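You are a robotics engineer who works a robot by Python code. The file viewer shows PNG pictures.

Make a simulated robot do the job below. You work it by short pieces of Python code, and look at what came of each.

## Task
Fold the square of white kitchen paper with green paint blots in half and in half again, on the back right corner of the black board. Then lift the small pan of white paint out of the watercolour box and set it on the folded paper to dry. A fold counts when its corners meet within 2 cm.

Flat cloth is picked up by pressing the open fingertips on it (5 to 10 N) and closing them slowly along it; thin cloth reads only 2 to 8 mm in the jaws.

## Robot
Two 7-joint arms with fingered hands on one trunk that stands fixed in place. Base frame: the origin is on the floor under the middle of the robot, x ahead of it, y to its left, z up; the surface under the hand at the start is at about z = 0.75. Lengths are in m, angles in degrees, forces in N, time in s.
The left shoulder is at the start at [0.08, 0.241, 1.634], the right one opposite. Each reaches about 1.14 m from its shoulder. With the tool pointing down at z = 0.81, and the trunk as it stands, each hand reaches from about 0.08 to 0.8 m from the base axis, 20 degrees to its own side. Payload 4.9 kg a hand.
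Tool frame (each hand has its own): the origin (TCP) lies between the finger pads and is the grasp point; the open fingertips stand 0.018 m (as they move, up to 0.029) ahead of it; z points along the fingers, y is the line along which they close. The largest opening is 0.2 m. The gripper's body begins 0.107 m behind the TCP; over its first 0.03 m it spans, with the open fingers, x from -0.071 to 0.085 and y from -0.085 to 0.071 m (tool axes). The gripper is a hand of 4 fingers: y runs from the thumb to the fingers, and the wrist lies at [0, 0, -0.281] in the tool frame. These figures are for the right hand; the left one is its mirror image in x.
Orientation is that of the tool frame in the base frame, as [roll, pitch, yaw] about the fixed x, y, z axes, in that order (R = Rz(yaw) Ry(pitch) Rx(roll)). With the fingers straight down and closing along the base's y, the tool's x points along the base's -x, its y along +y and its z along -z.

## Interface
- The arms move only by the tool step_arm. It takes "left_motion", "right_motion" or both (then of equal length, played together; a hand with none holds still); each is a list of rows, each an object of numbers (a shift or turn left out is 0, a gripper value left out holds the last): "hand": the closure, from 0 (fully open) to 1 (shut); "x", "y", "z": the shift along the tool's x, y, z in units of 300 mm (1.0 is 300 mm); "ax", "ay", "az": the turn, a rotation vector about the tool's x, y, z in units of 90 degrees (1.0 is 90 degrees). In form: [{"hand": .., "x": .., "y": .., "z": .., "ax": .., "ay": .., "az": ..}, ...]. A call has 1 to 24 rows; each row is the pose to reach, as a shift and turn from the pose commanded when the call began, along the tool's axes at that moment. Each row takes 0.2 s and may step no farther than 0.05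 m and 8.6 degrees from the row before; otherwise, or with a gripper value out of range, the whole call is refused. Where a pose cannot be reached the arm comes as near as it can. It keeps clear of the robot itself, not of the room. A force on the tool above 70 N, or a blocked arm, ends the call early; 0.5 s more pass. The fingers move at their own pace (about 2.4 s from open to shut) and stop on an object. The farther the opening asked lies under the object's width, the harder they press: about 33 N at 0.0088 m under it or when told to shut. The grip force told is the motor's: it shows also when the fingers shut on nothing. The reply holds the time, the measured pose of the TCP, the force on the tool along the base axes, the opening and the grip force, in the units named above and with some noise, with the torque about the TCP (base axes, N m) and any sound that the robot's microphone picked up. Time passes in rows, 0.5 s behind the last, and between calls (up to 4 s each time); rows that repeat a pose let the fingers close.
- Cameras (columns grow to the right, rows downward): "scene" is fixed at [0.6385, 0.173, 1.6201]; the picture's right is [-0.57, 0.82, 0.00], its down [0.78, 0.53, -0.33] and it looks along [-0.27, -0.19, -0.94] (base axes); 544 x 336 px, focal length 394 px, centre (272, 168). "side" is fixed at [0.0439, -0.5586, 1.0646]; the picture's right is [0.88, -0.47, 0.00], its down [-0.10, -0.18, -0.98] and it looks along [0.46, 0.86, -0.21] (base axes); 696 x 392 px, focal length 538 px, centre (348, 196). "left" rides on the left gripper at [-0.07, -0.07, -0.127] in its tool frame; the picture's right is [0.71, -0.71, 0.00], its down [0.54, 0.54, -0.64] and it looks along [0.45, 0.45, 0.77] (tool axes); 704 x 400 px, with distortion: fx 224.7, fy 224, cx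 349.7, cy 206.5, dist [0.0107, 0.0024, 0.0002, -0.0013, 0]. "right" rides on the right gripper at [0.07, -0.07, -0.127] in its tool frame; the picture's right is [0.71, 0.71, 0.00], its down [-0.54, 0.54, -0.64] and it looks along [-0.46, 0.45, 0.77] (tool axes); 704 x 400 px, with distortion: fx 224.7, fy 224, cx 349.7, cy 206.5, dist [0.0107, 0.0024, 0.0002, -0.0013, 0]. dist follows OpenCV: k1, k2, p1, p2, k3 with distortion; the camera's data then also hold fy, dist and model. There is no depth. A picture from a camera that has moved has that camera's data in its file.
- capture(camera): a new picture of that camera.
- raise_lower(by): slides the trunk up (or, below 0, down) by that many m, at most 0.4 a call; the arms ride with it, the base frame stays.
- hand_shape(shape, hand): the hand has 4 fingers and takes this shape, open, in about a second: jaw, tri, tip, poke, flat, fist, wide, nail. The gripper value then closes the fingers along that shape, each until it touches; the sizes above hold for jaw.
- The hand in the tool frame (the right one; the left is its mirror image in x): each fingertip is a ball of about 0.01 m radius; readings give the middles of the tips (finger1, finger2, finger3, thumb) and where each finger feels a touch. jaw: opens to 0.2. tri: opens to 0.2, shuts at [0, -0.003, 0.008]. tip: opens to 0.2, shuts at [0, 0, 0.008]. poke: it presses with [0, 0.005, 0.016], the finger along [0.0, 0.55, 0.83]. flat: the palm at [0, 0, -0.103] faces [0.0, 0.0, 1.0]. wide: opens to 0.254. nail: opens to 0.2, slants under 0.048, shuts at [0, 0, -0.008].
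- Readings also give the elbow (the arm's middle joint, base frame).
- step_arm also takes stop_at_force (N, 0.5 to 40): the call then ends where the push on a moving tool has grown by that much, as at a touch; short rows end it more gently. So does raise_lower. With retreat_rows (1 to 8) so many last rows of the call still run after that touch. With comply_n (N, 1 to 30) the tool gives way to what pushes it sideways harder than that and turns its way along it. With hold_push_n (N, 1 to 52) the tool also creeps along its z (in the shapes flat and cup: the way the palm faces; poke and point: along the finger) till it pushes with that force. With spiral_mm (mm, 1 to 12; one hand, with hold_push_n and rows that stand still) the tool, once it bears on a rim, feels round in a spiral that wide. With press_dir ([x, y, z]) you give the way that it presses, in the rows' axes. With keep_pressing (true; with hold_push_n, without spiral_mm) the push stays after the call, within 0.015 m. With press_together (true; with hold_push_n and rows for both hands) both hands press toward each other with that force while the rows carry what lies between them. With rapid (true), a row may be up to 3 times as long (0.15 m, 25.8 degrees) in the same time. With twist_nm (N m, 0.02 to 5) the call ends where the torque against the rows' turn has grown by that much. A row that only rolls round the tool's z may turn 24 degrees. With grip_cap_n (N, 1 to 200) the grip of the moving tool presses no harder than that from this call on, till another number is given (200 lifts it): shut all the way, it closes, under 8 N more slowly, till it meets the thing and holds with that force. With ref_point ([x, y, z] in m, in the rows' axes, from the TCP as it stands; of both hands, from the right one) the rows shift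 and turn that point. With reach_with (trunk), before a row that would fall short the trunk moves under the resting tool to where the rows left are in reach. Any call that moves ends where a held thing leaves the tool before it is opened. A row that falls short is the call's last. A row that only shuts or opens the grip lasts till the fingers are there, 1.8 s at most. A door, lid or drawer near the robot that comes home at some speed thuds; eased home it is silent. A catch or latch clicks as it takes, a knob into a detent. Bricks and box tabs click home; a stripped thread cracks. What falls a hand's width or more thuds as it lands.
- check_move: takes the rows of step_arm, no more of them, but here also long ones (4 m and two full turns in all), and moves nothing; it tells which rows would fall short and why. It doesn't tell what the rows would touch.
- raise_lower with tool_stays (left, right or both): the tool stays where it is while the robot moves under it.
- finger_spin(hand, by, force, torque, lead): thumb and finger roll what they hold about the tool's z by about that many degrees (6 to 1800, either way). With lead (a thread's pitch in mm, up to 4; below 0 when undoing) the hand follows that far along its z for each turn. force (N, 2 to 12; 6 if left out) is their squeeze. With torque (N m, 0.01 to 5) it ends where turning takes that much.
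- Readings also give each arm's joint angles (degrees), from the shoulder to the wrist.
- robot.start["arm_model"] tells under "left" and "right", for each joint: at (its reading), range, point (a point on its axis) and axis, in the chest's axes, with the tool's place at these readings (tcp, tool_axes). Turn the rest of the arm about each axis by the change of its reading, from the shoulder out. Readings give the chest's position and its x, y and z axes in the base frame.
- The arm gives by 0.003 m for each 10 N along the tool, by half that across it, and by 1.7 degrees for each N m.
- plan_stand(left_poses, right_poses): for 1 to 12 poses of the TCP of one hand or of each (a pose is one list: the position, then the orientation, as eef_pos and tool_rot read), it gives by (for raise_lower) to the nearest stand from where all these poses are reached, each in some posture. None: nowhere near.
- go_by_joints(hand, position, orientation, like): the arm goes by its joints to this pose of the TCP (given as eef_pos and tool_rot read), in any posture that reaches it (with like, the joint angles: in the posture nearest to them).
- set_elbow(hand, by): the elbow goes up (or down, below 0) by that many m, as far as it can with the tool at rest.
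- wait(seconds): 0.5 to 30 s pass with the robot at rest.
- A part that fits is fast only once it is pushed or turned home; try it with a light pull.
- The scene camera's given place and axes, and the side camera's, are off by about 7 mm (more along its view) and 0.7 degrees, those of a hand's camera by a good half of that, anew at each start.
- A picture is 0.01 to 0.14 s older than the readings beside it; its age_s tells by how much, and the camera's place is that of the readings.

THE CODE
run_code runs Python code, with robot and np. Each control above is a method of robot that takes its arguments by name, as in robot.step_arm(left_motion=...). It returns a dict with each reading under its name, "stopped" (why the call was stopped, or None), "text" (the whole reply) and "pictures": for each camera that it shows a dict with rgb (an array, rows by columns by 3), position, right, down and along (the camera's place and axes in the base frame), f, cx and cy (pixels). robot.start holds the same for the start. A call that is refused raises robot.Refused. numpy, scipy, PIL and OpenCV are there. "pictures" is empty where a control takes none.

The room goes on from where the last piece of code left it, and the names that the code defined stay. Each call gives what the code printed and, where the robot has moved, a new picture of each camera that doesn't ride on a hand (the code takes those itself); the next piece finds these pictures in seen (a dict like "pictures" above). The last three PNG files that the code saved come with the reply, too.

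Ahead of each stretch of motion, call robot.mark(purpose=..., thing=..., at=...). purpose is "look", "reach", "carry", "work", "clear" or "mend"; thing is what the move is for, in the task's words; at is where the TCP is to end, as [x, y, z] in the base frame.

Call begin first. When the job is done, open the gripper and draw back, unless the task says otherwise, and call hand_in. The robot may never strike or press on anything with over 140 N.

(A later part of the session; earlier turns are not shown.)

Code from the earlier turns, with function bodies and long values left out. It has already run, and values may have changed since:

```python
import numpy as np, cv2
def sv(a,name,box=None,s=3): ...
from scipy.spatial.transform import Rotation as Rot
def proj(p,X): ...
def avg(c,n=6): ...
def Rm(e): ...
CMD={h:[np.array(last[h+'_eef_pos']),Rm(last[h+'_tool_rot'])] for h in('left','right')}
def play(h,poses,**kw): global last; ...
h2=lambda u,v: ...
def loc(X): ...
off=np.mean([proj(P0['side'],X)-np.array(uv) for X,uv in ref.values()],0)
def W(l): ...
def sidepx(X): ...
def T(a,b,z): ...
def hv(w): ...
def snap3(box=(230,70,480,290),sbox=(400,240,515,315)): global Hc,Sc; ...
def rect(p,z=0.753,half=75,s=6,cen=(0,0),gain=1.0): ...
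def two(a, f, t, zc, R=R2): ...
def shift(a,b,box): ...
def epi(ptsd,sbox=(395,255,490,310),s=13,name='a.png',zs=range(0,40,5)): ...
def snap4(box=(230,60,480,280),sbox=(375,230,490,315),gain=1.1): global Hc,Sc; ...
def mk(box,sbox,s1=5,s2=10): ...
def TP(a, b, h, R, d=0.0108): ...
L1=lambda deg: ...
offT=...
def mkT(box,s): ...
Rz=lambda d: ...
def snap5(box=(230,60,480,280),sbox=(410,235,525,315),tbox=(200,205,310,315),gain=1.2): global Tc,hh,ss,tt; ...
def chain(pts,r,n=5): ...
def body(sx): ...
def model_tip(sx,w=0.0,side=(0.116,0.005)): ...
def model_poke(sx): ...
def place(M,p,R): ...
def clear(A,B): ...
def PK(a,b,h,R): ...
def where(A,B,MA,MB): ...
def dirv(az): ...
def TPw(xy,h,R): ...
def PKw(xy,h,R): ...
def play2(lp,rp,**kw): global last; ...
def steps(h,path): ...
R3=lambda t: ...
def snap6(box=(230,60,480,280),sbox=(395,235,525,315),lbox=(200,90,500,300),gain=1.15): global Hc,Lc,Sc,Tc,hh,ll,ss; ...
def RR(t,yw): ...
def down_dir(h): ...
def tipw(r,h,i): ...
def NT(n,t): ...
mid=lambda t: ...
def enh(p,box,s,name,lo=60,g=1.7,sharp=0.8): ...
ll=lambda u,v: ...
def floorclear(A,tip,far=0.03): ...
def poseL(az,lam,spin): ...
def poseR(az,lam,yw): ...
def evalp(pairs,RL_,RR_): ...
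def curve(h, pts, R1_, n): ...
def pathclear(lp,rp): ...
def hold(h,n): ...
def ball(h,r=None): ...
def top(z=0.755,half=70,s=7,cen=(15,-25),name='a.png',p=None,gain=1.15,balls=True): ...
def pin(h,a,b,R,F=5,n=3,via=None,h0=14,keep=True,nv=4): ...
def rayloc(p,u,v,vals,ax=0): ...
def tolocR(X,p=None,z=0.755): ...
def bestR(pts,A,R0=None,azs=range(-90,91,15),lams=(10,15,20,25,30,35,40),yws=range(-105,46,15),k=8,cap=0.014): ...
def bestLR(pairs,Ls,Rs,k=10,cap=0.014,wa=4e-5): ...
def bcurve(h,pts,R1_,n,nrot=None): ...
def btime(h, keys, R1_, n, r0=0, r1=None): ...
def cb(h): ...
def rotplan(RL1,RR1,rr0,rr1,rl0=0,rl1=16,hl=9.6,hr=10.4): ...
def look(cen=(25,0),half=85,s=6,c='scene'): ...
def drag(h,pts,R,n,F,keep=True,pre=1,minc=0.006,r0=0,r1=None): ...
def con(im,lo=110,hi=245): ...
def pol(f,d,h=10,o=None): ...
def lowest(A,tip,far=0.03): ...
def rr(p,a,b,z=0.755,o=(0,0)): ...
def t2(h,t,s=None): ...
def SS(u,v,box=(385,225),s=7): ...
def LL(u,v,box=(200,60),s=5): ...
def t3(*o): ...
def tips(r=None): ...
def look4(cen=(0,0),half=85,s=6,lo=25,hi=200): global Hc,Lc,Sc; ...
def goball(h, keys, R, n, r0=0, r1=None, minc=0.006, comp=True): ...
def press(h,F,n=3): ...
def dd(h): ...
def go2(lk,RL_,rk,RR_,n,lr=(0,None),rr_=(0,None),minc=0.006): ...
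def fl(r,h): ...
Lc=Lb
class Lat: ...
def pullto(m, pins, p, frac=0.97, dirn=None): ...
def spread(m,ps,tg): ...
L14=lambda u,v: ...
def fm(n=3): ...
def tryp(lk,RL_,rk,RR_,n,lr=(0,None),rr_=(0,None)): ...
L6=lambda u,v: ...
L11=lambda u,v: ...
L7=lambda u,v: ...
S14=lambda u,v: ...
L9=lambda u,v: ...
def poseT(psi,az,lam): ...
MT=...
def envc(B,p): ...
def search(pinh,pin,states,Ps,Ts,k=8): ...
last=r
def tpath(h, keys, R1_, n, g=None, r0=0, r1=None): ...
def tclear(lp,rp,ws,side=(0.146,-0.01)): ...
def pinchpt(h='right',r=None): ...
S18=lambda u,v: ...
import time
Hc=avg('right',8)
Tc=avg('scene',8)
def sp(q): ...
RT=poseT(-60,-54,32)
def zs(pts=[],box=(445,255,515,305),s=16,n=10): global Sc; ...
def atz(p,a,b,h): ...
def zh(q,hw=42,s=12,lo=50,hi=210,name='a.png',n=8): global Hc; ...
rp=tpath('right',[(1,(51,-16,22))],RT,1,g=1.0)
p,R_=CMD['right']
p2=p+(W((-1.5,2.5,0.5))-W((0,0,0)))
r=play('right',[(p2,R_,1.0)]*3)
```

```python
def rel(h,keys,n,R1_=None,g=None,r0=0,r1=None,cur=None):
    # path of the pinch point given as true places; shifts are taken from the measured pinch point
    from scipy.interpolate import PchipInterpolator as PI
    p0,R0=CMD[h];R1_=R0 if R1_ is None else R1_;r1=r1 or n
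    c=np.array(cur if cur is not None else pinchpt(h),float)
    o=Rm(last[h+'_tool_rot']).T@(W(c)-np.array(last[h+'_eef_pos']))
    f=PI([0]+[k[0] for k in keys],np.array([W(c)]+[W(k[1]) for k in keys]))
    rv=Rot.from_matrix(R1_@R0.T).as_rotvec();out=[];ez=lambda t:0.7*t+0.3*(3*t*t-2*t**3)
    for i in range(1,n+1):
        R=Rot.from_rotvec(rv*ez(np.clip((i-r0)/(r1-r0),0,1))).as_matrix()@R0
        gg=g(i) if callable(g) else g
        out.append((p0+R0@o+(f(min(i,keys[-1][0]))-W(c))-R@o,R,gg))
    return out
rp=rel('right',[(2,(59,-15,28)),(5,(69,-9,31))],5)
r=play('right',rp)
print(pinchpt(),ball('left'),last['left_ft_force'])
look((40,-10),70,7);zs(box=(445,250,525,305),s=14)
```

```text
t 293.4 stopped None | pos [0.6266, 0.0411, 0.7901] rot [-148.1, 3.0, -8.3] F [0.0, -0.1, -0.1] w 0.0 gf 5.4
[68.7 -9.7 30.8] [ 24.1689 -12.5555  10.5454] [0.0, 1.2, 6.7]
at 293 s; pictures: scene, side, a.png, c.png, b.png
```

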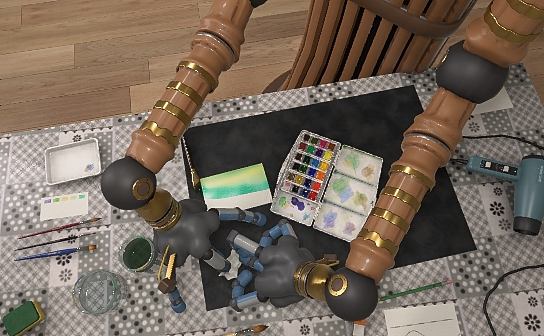

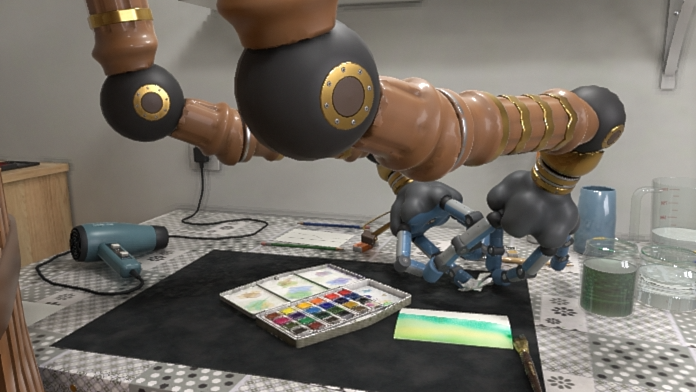

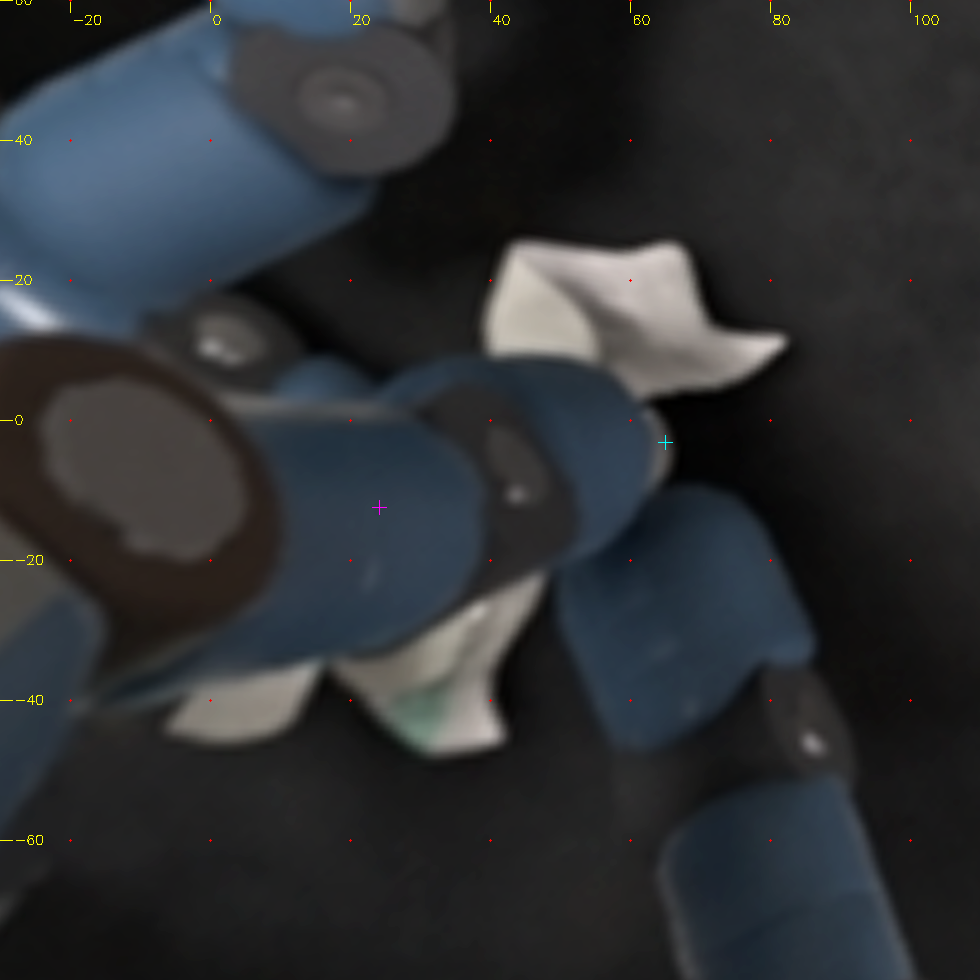

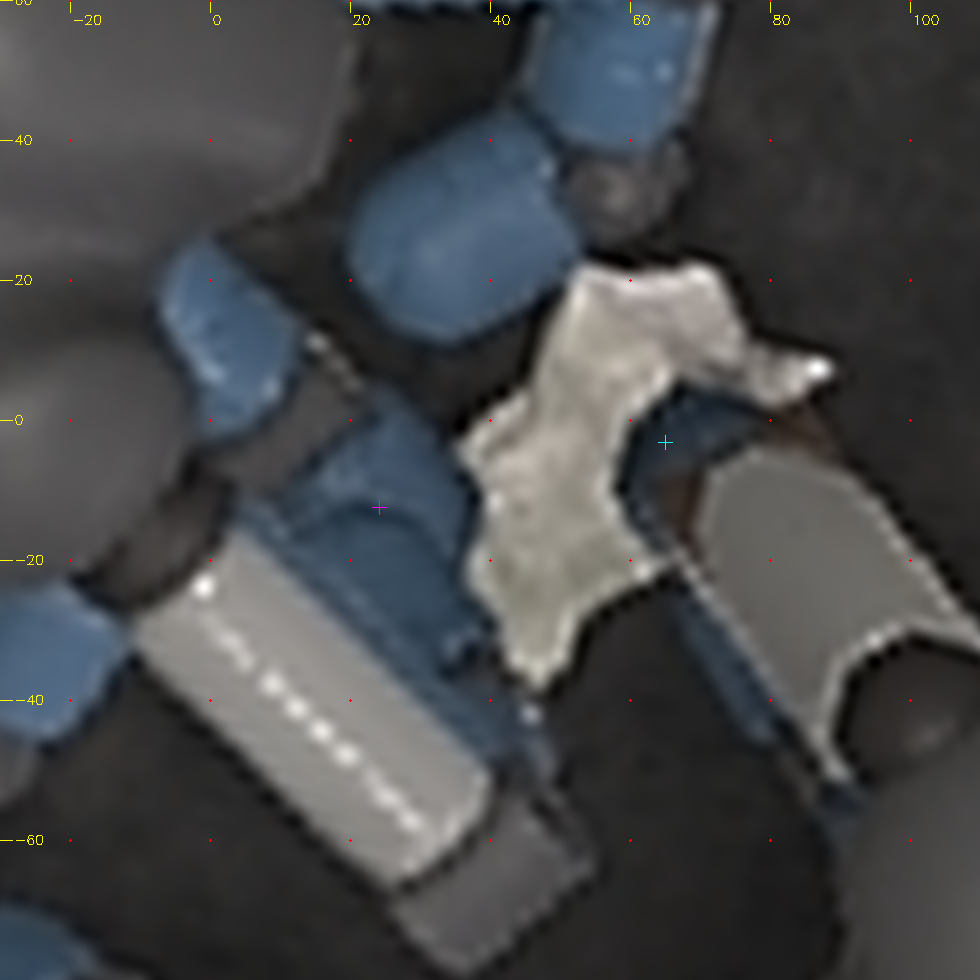

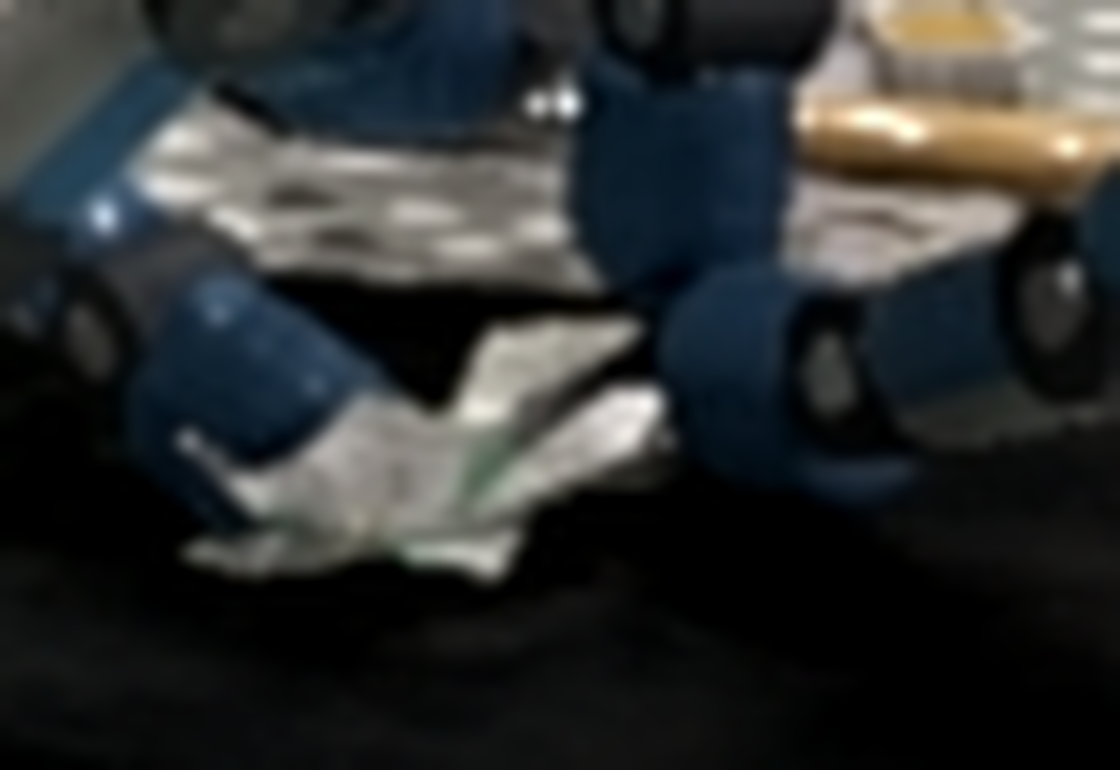

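```python
print('B',t2((82,11),(88,7)),'v1',t2((43,25),(53,22)),'v2',t2((66,25),(71,22)))
zh((55,-5,10),60,8)
u,v=proj(Tc,W((55,-10,10)));Tc=avg('scene',10);sv(con(Tc['rgb'],60,250),'c.png',(int(u-28),int(v-28),int(u+28),int(v+28)),18)
```

```text
B (array([84.9, 10.3, 12. ]), [0.0011, 0.0011]) v1 (array([50. , 24.5, 15.4]), [0.0001, 0.0001]) v2 (array([68.4, 24.3,  8.8]), [0.0005, 0.0005])
at 293 s; pictures: a.png, c.png
```

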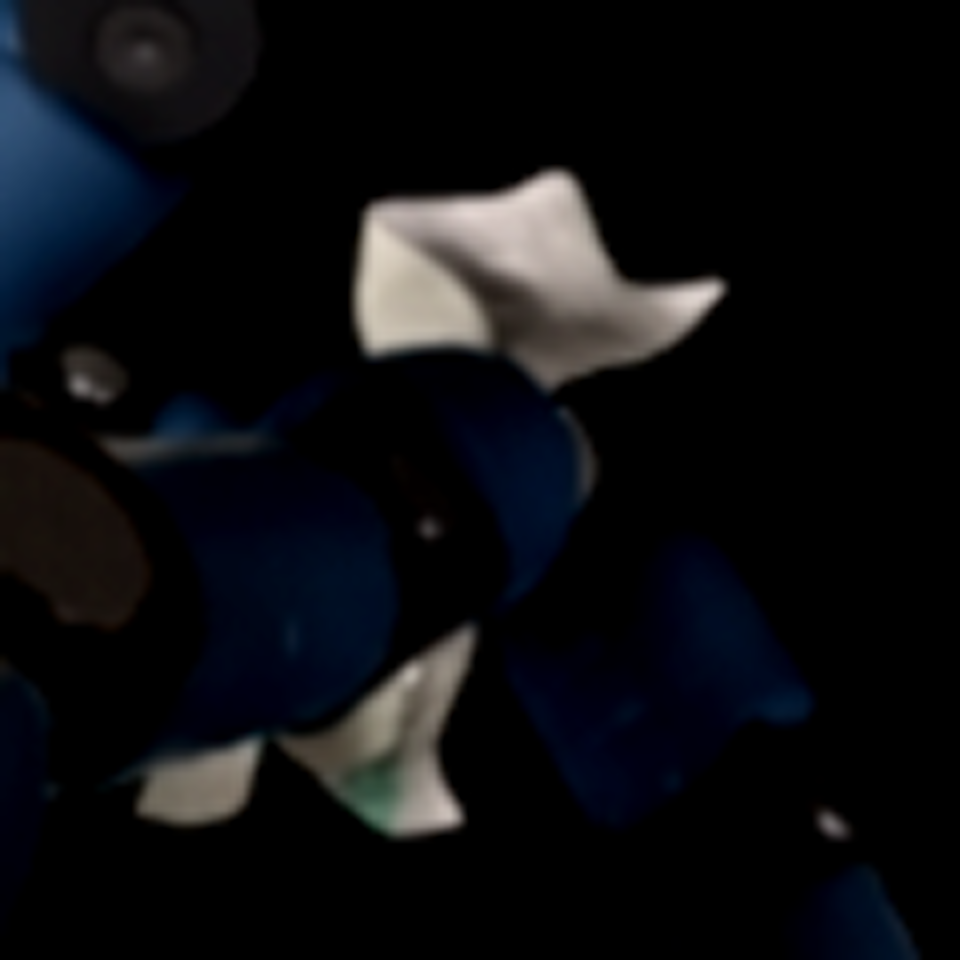

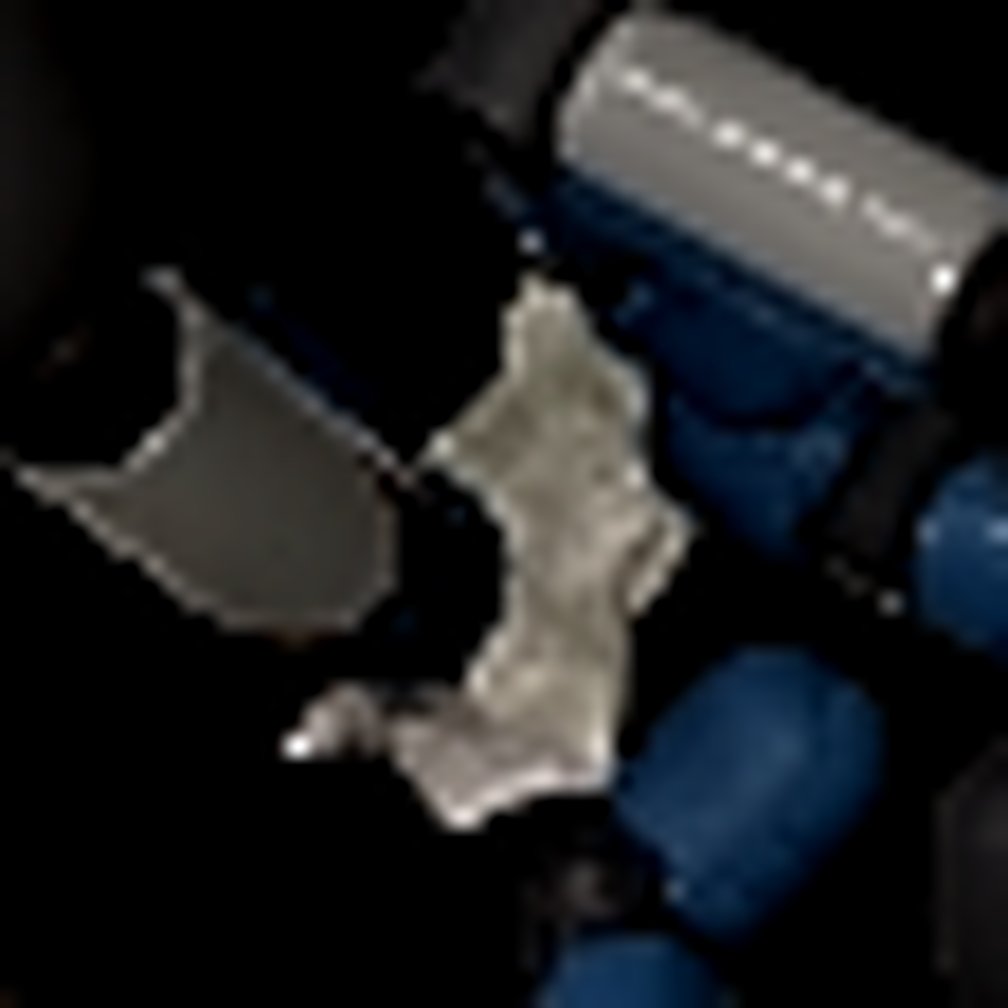

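```python
pts=[(50,24.5,15.4),(68.4,24.3,8.8),(84.9,10.3,12),tuple(pinchpt()),(66,-6,6),(43,-45,5)]+[atz(Tc,65,-22+2.5,h) for h in (8,16,24)]+[atz(Tc,46,-38+2.5,h) for h in (8,16,24)]
zs(pts,box=(450,255,515,300),s=18)
print(offT,off)
```

```text
[1.1657 0.2874] [-2.2872 -3.7751]
at 293 s; pictures: b.png
```

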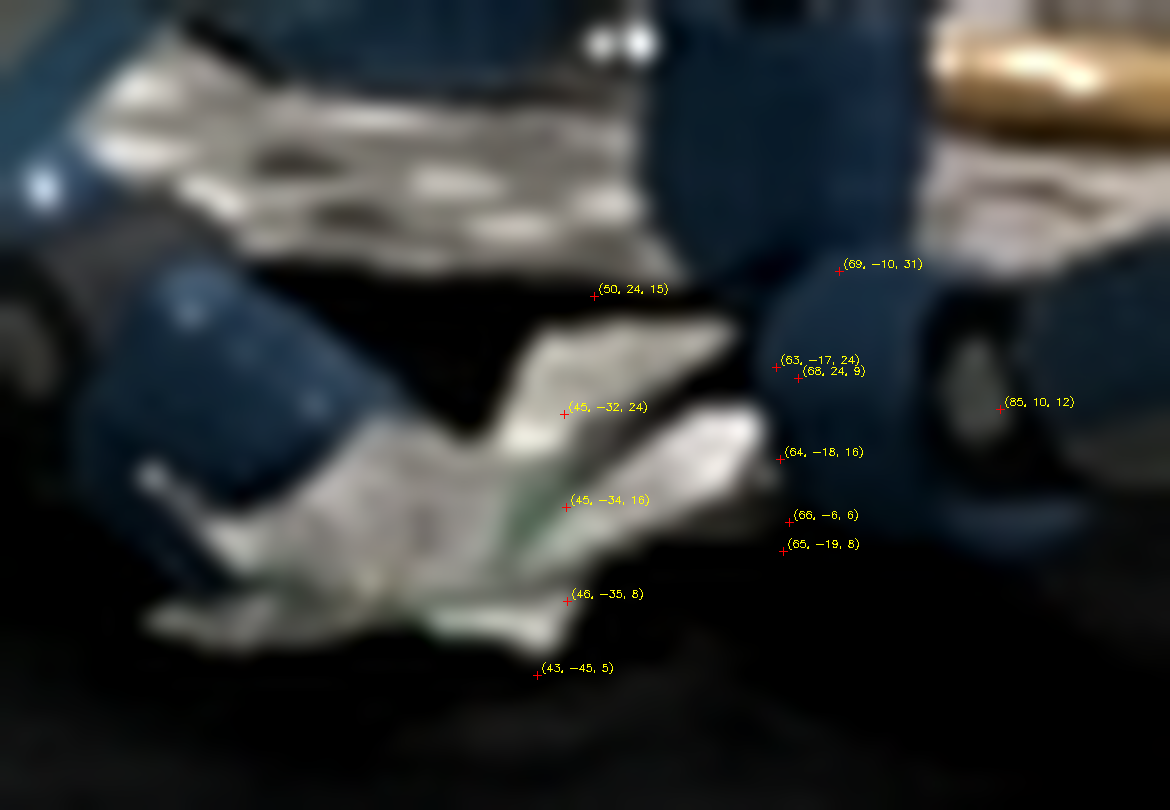

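```python
rp=rel('right',[(3,(78,-1,30))],3)
r=play('right',rp)
print(pinchpt(),ball('left'),last['left_ft_force'])
look((50,-10),60,8);zs(box=(450,255,525,300),s=15)
```

```text
t 294.6 stopped None | pos [0.638, 0.042, 0.789] rot [-148.1, 3.0, -8.3] F [-0.4, -0.2, -0.2] w 0.0 gf 6.2
[77.  -1.7 29.7] [ 24.232  -12.2951  10.8938] [1.2, 0.7, 5.3]
at 295 s; pictures: scene, side, a.png, c.png, b.png
```

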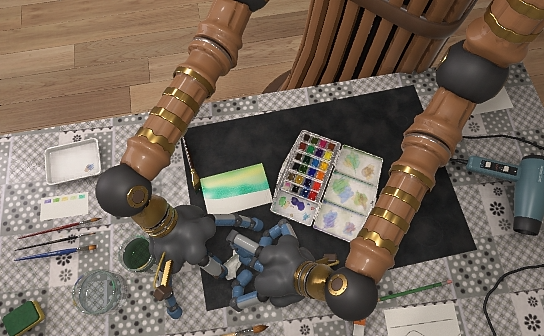

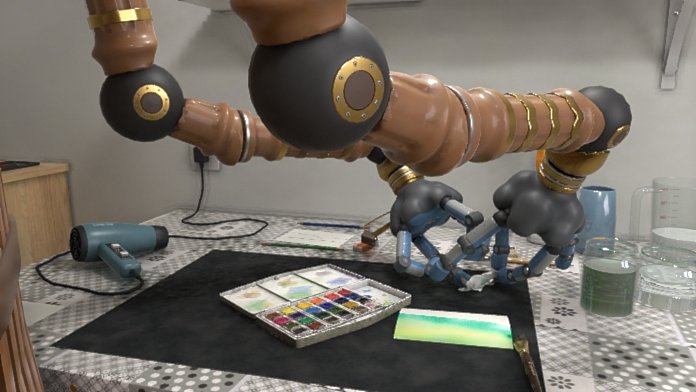

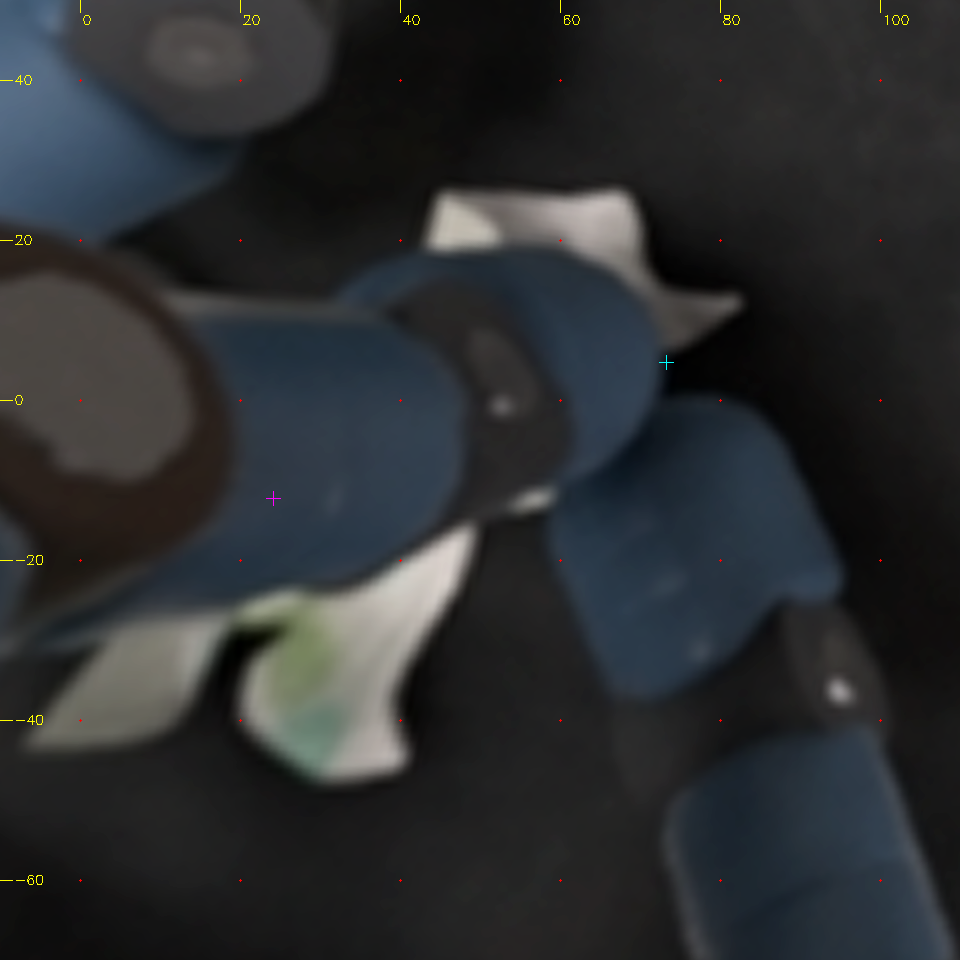

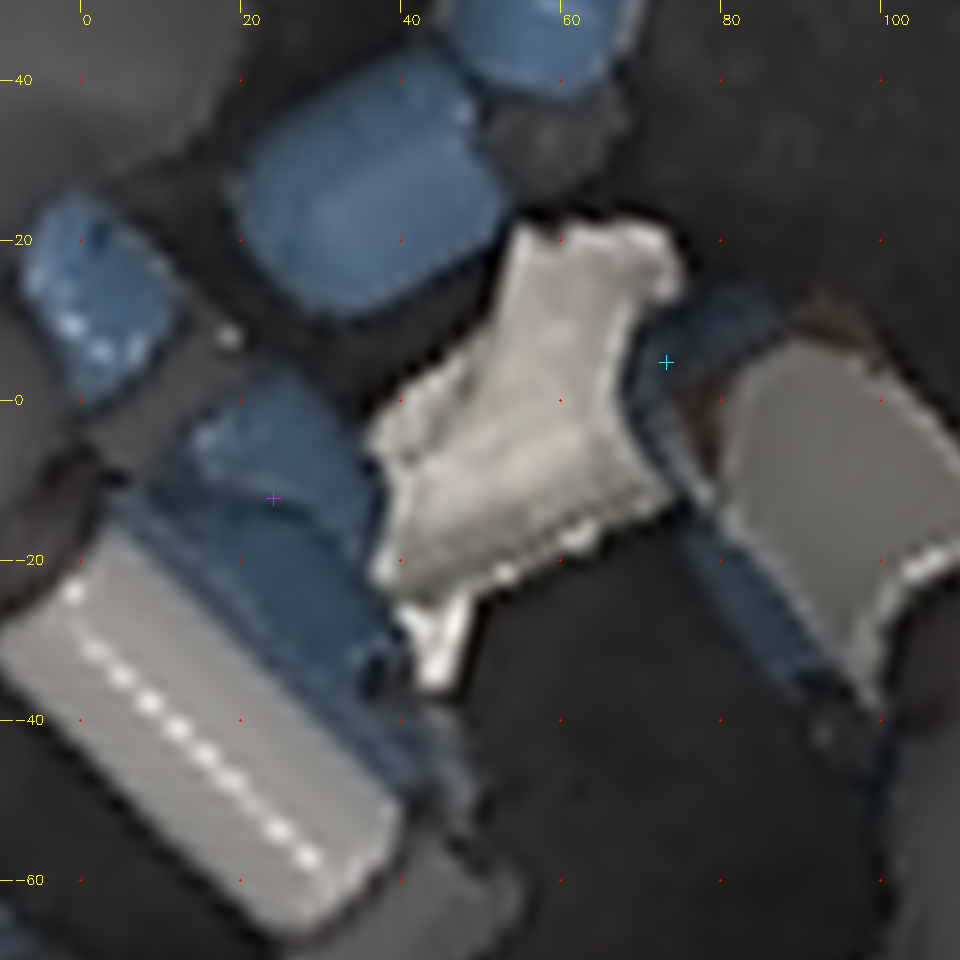

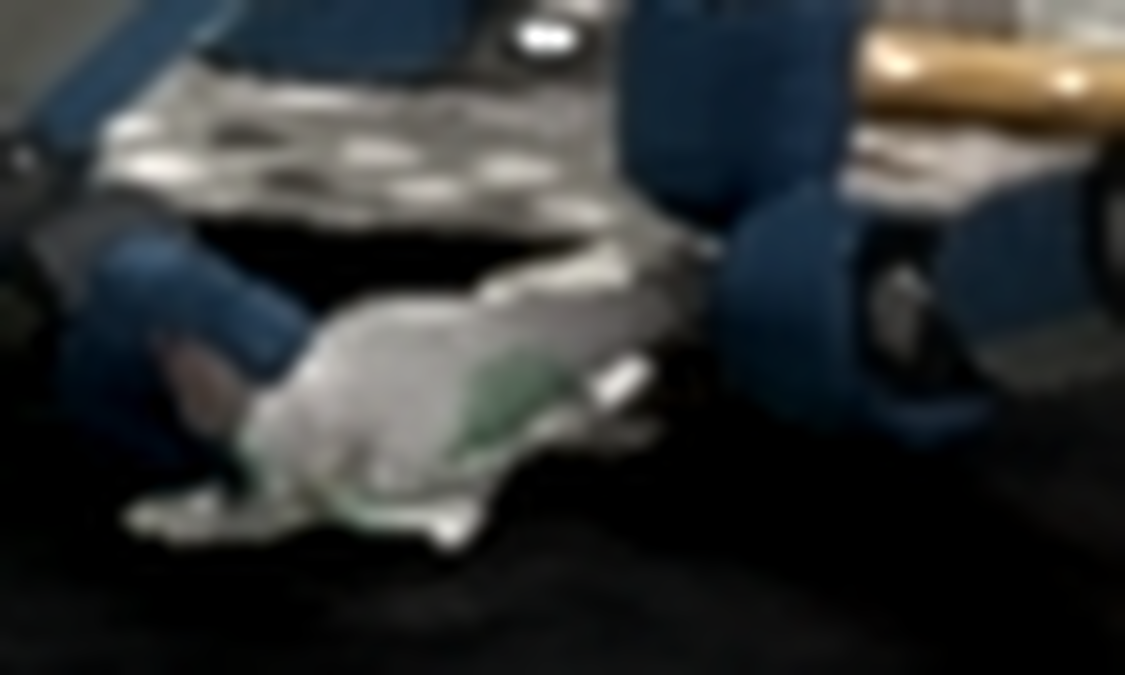

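```python
rp=rel('right',[(4,(88,11,26))],4)
lp=[(np.array(last['left_eef_pos']),CMD['left'][1],None)]*4
c=tclear(lp,rp,[0.0]*4,side=(0.116,0.005));print(c)
if min(c[0].min(),c[1].min())>0.002:
    r=play('right',rp)
    print(pinchpt(),ball('left'),last['left_ft_force'])
    look((50,-10),60,8);zs(box=(450,255,525,300),s=15)
```

```text
(array([0.008, 0.007, 0.006, 0.003]), array([0.008, 0.008, 0.008, 0.008]))
t 295.9 stopped None | pos [0.6561, 0.0463, 0.787] rot [-148.1, 3.0, -8.3] F [-0.1, -0.3, -1.0] w 0.0 gf 5.8
[88.2 13.  27.7] [ 24.6682 -12.1963  10.4938] [-0.4, -0.4, 5.1]
at 296 s; pictures: scene, side, a.png, c.png, b.png
```

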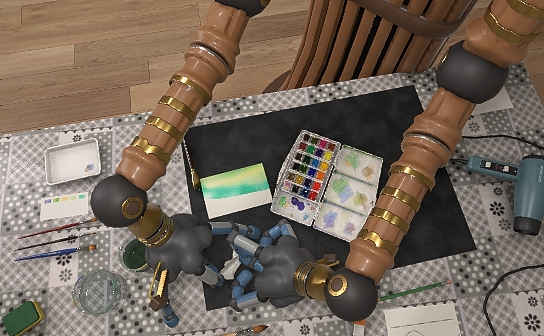

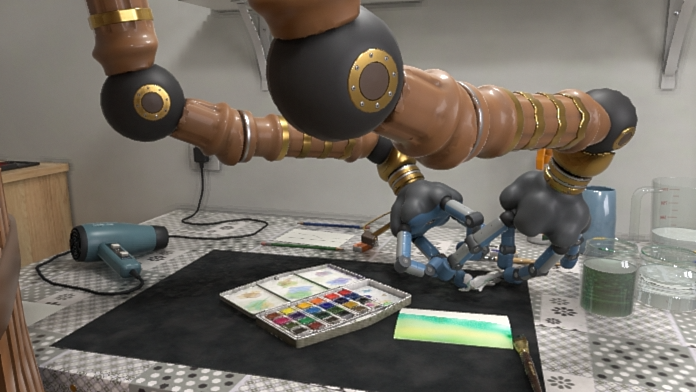

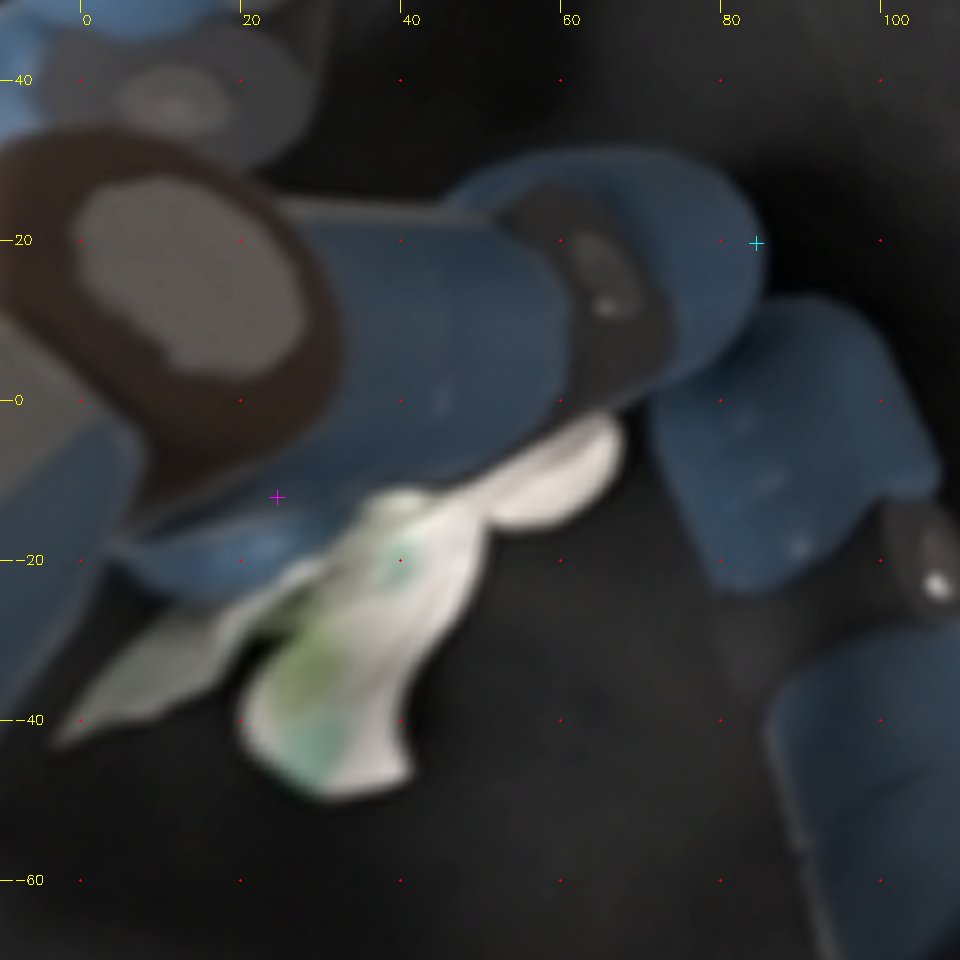

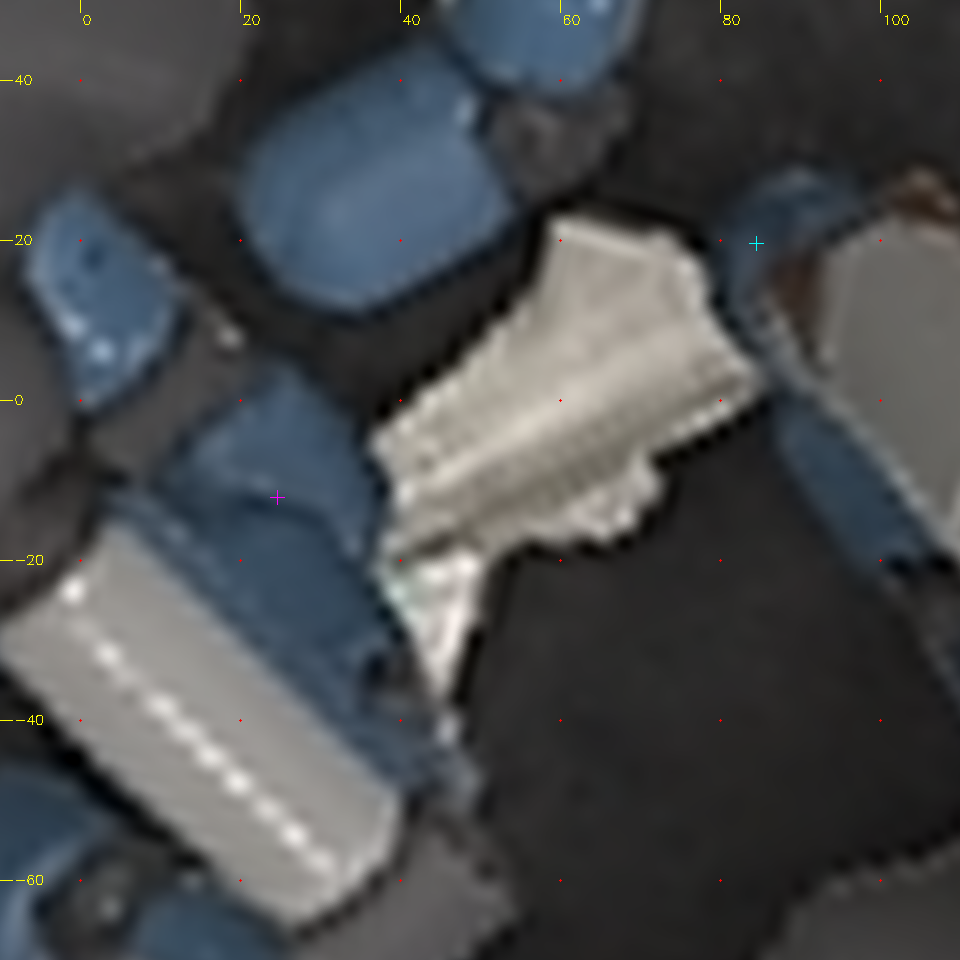

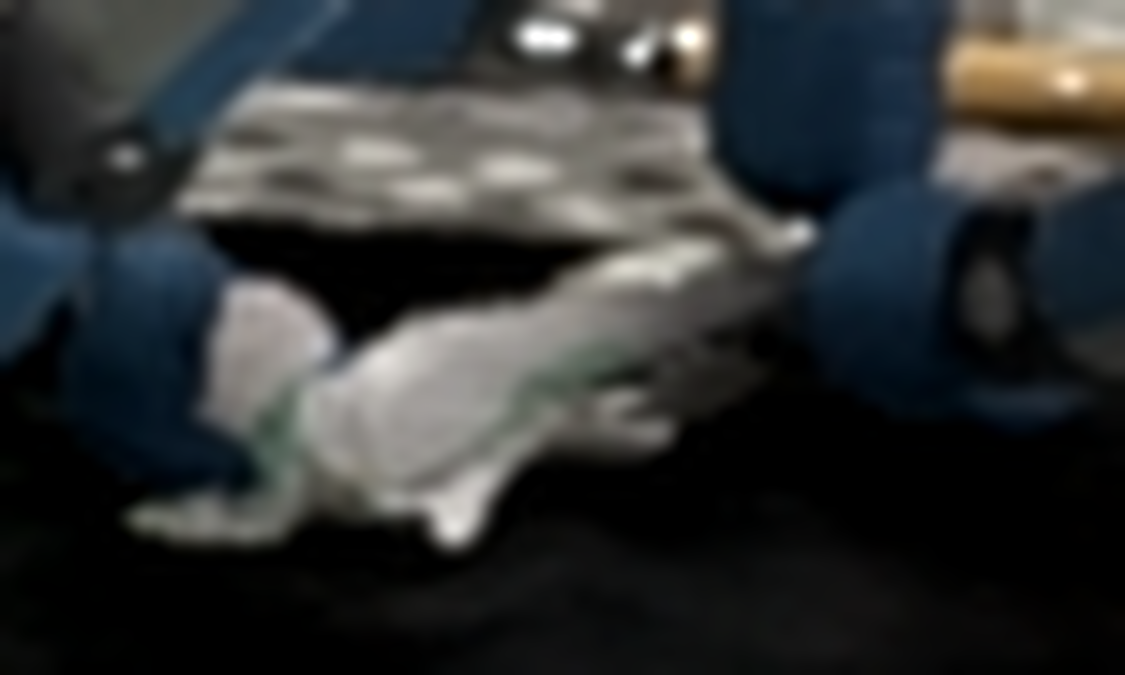

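```python
for i in range(4): print(i,np.round(loc(tipw(last,'right',i)),1),np.round(loc(tipw(last,'left',i)),1))
print(loc(np.array(Hc['position'])))
zs([atz(Hc,-4,-43,h) for h in (5,15,25,30)]+[atz(Hc,41,-47,h) for h in (2,8)]+[atz(Hc,67,-5,h) for h in (3,10)]+[loc(tipw(last,'right',0)),loc(tipw(last,'right',2))],box=(445,255,520,300),s=15)
zh((30,-25,10),50,10,lo=30,hi=230)
u,v=proj(Lc,W((30,-25,10)));Lc=avg('left',8);sv(con(Lc['rgb'],10,200),'c.png',(int(u-70),int(v-60),int(u+70),int(v+60)),7)
```

```text
0 [187.4  71.7  23.9] [-24.3 -14.   39.3]
1 [91.9  6.6 23.5] [ 13.5 -11.   65.9]
2 [-10.8 -46.1  34.9] [23.7 31.6 47.7]
3 [84.5 19.5 32. ] [ 24.7 -12.2  10.5]
[162.0057  40.6793 174.3   ]
at 296 s; pictures: b.png, a.png, c.png
```

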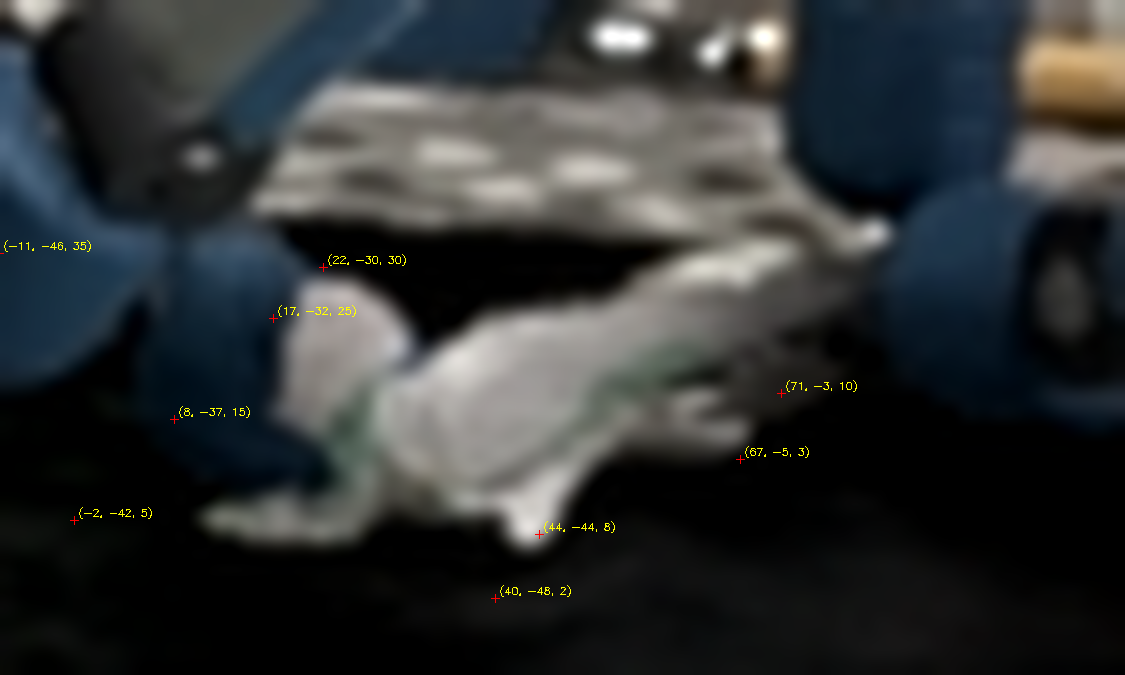

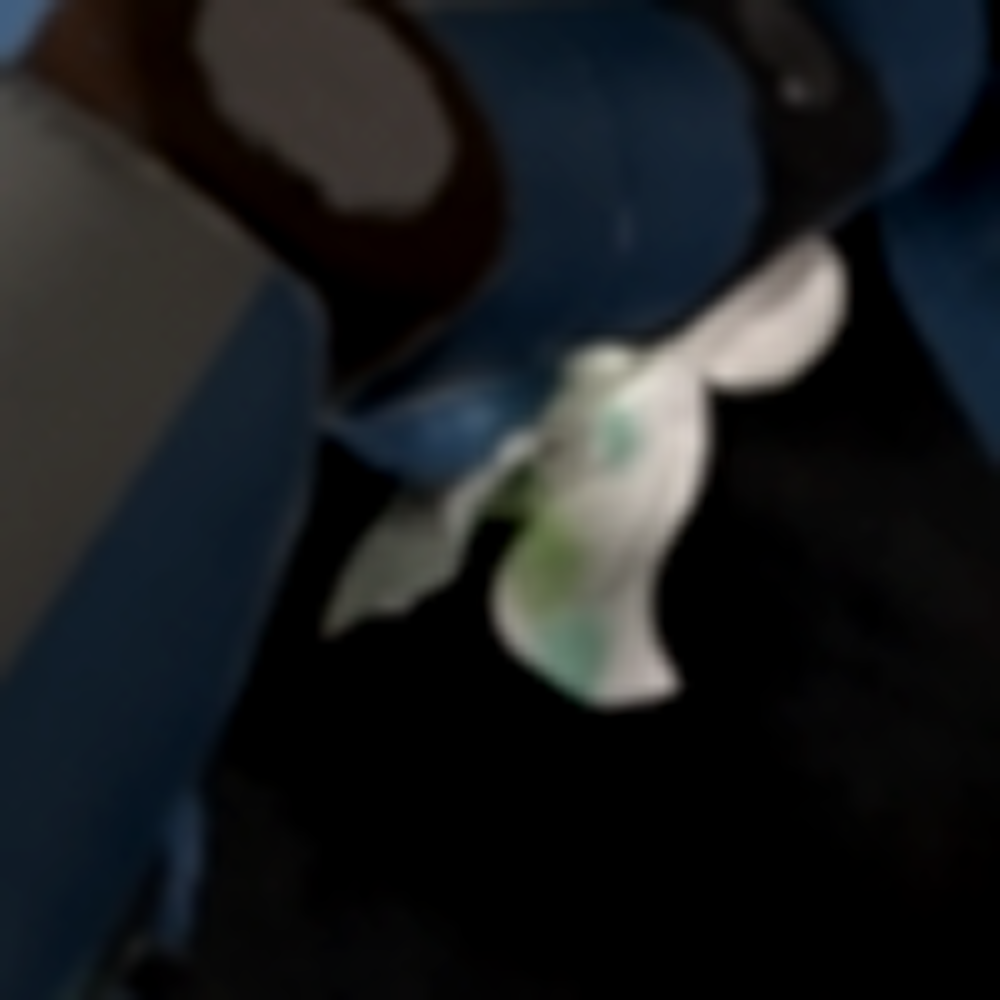

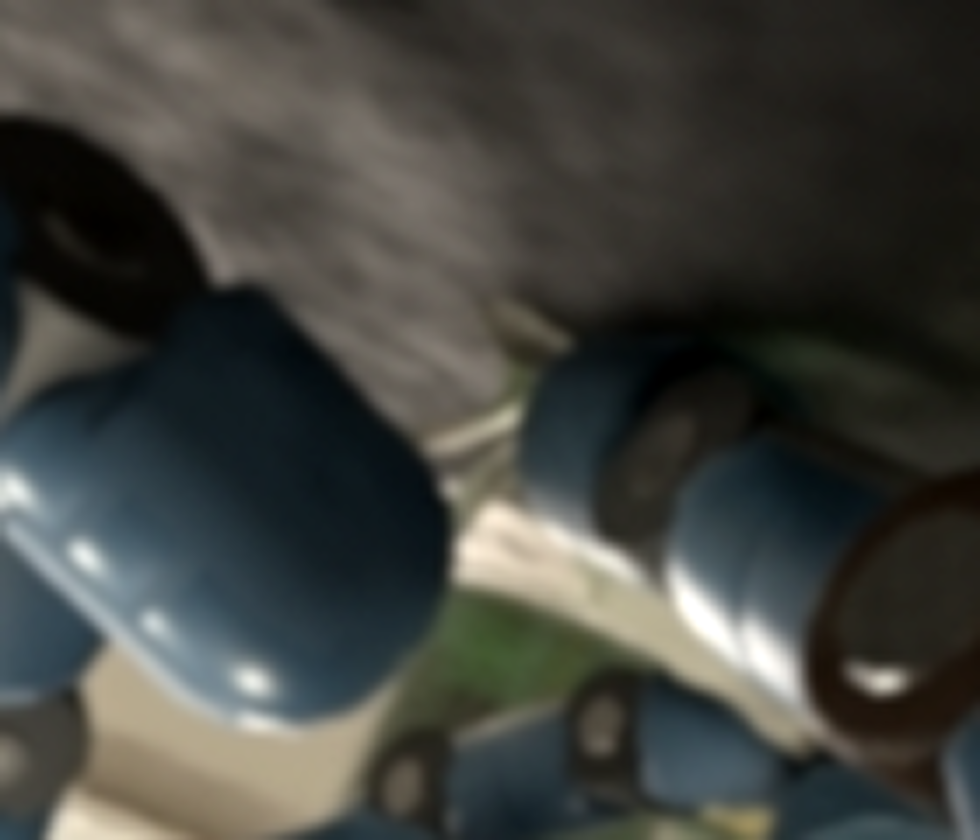

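```python
Ps=[(az,lam,sp_) for az in (110,125,140,155) for lam in (38,44,50) for sp_ in (-30,-10,10,30)]
Ts=[(psi,az,lam) for psi in (-90,-70,-55,-40,-20,30,50) for az in (-100,-80,-60,-40,-20) for lam in (25,32,40,46)]
t0=time.time()
st=[((22,-30,26),'o'),((22,-30,26),'c'),((45,-47,22),'c'),((45,-47,22),'o')]
search('left',(24.5,-12,10.5),st,[(140,44,-10)],Ts,k=5);print()
search('left',(24.5,-12,10.5),st,Ps,Ts,k=8);print(time.time()-t0)
print(MT.keys())
```

```text
-0.0164 -0.015 0.015 0.007 (140, 44, -10) (-20, -20, 25) 0 39
-0.0169 -0.016 0.009 0.007 (140, 44, -10) (-40, -40, 32) 0 19
-0.0172 -0.016 0.004 0.007 (140, 44, -10) (-20, -20, 32) 0 39
-0.0191 -0.019 0.001 0.007 (140, 44, -10) (-55, -60, 25) 0 9
-0.0196 -0.019 0.015 0.007 (140, 44, -10) (-40, -40, 25) 0 20

0.0026 0.004 0.003 0.005 (110, 44, 30) (-40, -40, 40) 27 20
0.0017 0.003 0.015 0.003 (140, 50, 10) (-20, -20, 25) 20 39
0.0011 0.003 0.003 0.01 (110, 38, 30) (-40, -40, 40) 26 20
0.001 0.003 0.004 0.003 (140, 50, 10) (-20, -20, 32) 20 39
0.0008 0.002 0.009 0.005 (110, 44, 30) (-40, -40, 32) 27 19
0.0008 0.002 0.003 0.005 (125, 44, 30) (-40, -40, 40) 30 20
0.0005 0.002 0.004 0.007 (140, 44, 10) (-20, -20, 32) 19 39
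-0.0003 0.001 0.009 0.003 (125, 50, 10) (-40, -40, 32) 15 19
0.6831855773925781
dict_keys([(1, 'o'), (1, 'c'), (-1, 'o'), (-1, 'c')])
at 296 s; pictures: none, as the robot has not moved
```

```python
MT[1,'n']=model_tip(1,0.014,(0.146,-0.01));MT[-1,'n']=model_tip(-1,0.014,(0.146,-0.01))
Ts=[(psi,az,lam) for psi in (-70,-55,-45,-35,-25,-10) for az in (-80,-60,-50,-40,-30,-20,0) for lam in (20,25,32,38,44)]
st=[((24,-35,27),'n'),((24,-35,27),'c'),((45,-47,22),'c'),((45,-47,22),'n')]
search('left',(24.5,-12,10.5),st,[(140,44,-10)],Ts,k=5);print()
Ps=[(az,lam,sp_) for az in (110,120,130,140) for lam in (40,44,48,52) for sp_ in (-10,0,10,20,30)]
search('left',(24.5,-12,10.5),st,Ps,Ts,k=12)
```

```text
-0.0088 -0.008 0.002 0.007 (140, 44, -10) (-25, -40, 25) 0 34
-0.0108 -0.01 0.005 0.007 (140, 44, -10) (-25, -40, 20) 0 36
-0.0121 -0.011 0.002 0.007 (140, 44, -10) (-35, -50, 25) 0 25
-0.0132 -0.013 0.006 0.007 (140, 44, -10) (-45, -50, 44) 0 18
-0.0135 -0.013 0.006 0.007 (140, 44, -10) (-35, -40, 44) 0 26

0.0071 0.008 0.006 0.01 (120, 40, 20) (-45, -50, 44) 20 18
0.0071 0.008 0.006 0.007 (120, 44, 20) (-45, -50, 44) 20 18
0.007 0.008 0.006 0.01 (130, 40, 20) (-45, -50, 44) 23 18
0.007 0.008 0.006 0.007 (130, 44, 20) (-45, -50, 44) 23 18
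0.007 0.008 0.006 0.005 (120, 48, 20) (-45, -50, 44) 21 18
0.007 0.008 0.006 0.005 (110, 48, 20) (-45, -50, 44) 23 18
0.007 0.008 0.006 0.002 (120, 52, 20) (-45, -50, 44) 23 18
0.0069 0.008 0.006 0.008 (110, 40, 30) (-45, -50, 44) 26 18
0.0069 0.008 0.006 0.005 (130, 48, 20) (-45, -50, 44) 24 18
0.0069 0.008 0.006 0.002 (130, 52, 20) (-45, -50, 44) 25 18
0.0069 0.008 0.006 0.002 (110, 52, 20) (-45, -50, 44) 25 18
0.0068 0.008 0.008 0.007 (120, 44, 20) (-35, -40, 38) 20 24
at 296 s; pictures: none, as the robot has not moved
```

```python
robot.mark(purpose='clear',thing='kitchen paper',at=[float(x) for x in TP(100,-8,46,RT)])
rp=rel('right',[(2,(88.5,13,27.7)),(4,(100,10,31)),(6,(100,-8,46))],6,g=0.93)
lp=[(np.array(last['left_eef_pos']),CMD['left'][1],None)]*6
c=tclear(lp,rp,[0.014]*6);print(c)
if min(c[0].min(),c[1].min())>0.001:
    r=play('right',rp)
    print(pinchpt(),ball('left'),last['left_ft_force'])
    look((50,-10),60,8);zs(box=(450,255,525,300),s=15)
```

```text
(array([0.012, 0.012, 0.013, 0.017, 0.022, 0.032]), array([0.007, 0.007, 0.007, 0.005, 0.007, 0.007]))
t 298.4 stopped None | pos [0.6529, 0.0228, 0.8053] rot [-148.3, 3.0, -8.5] F [-0.3, 0.1, 0.3] w 0.0152 gf 0.1
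[100.5  -6.4  47.2] [ 24.8863 -12.1469  10.5938] [-0.5, -0.2, 6.6]
at 298 s; pictures: scene, side, a.png, c.png, b.png
```

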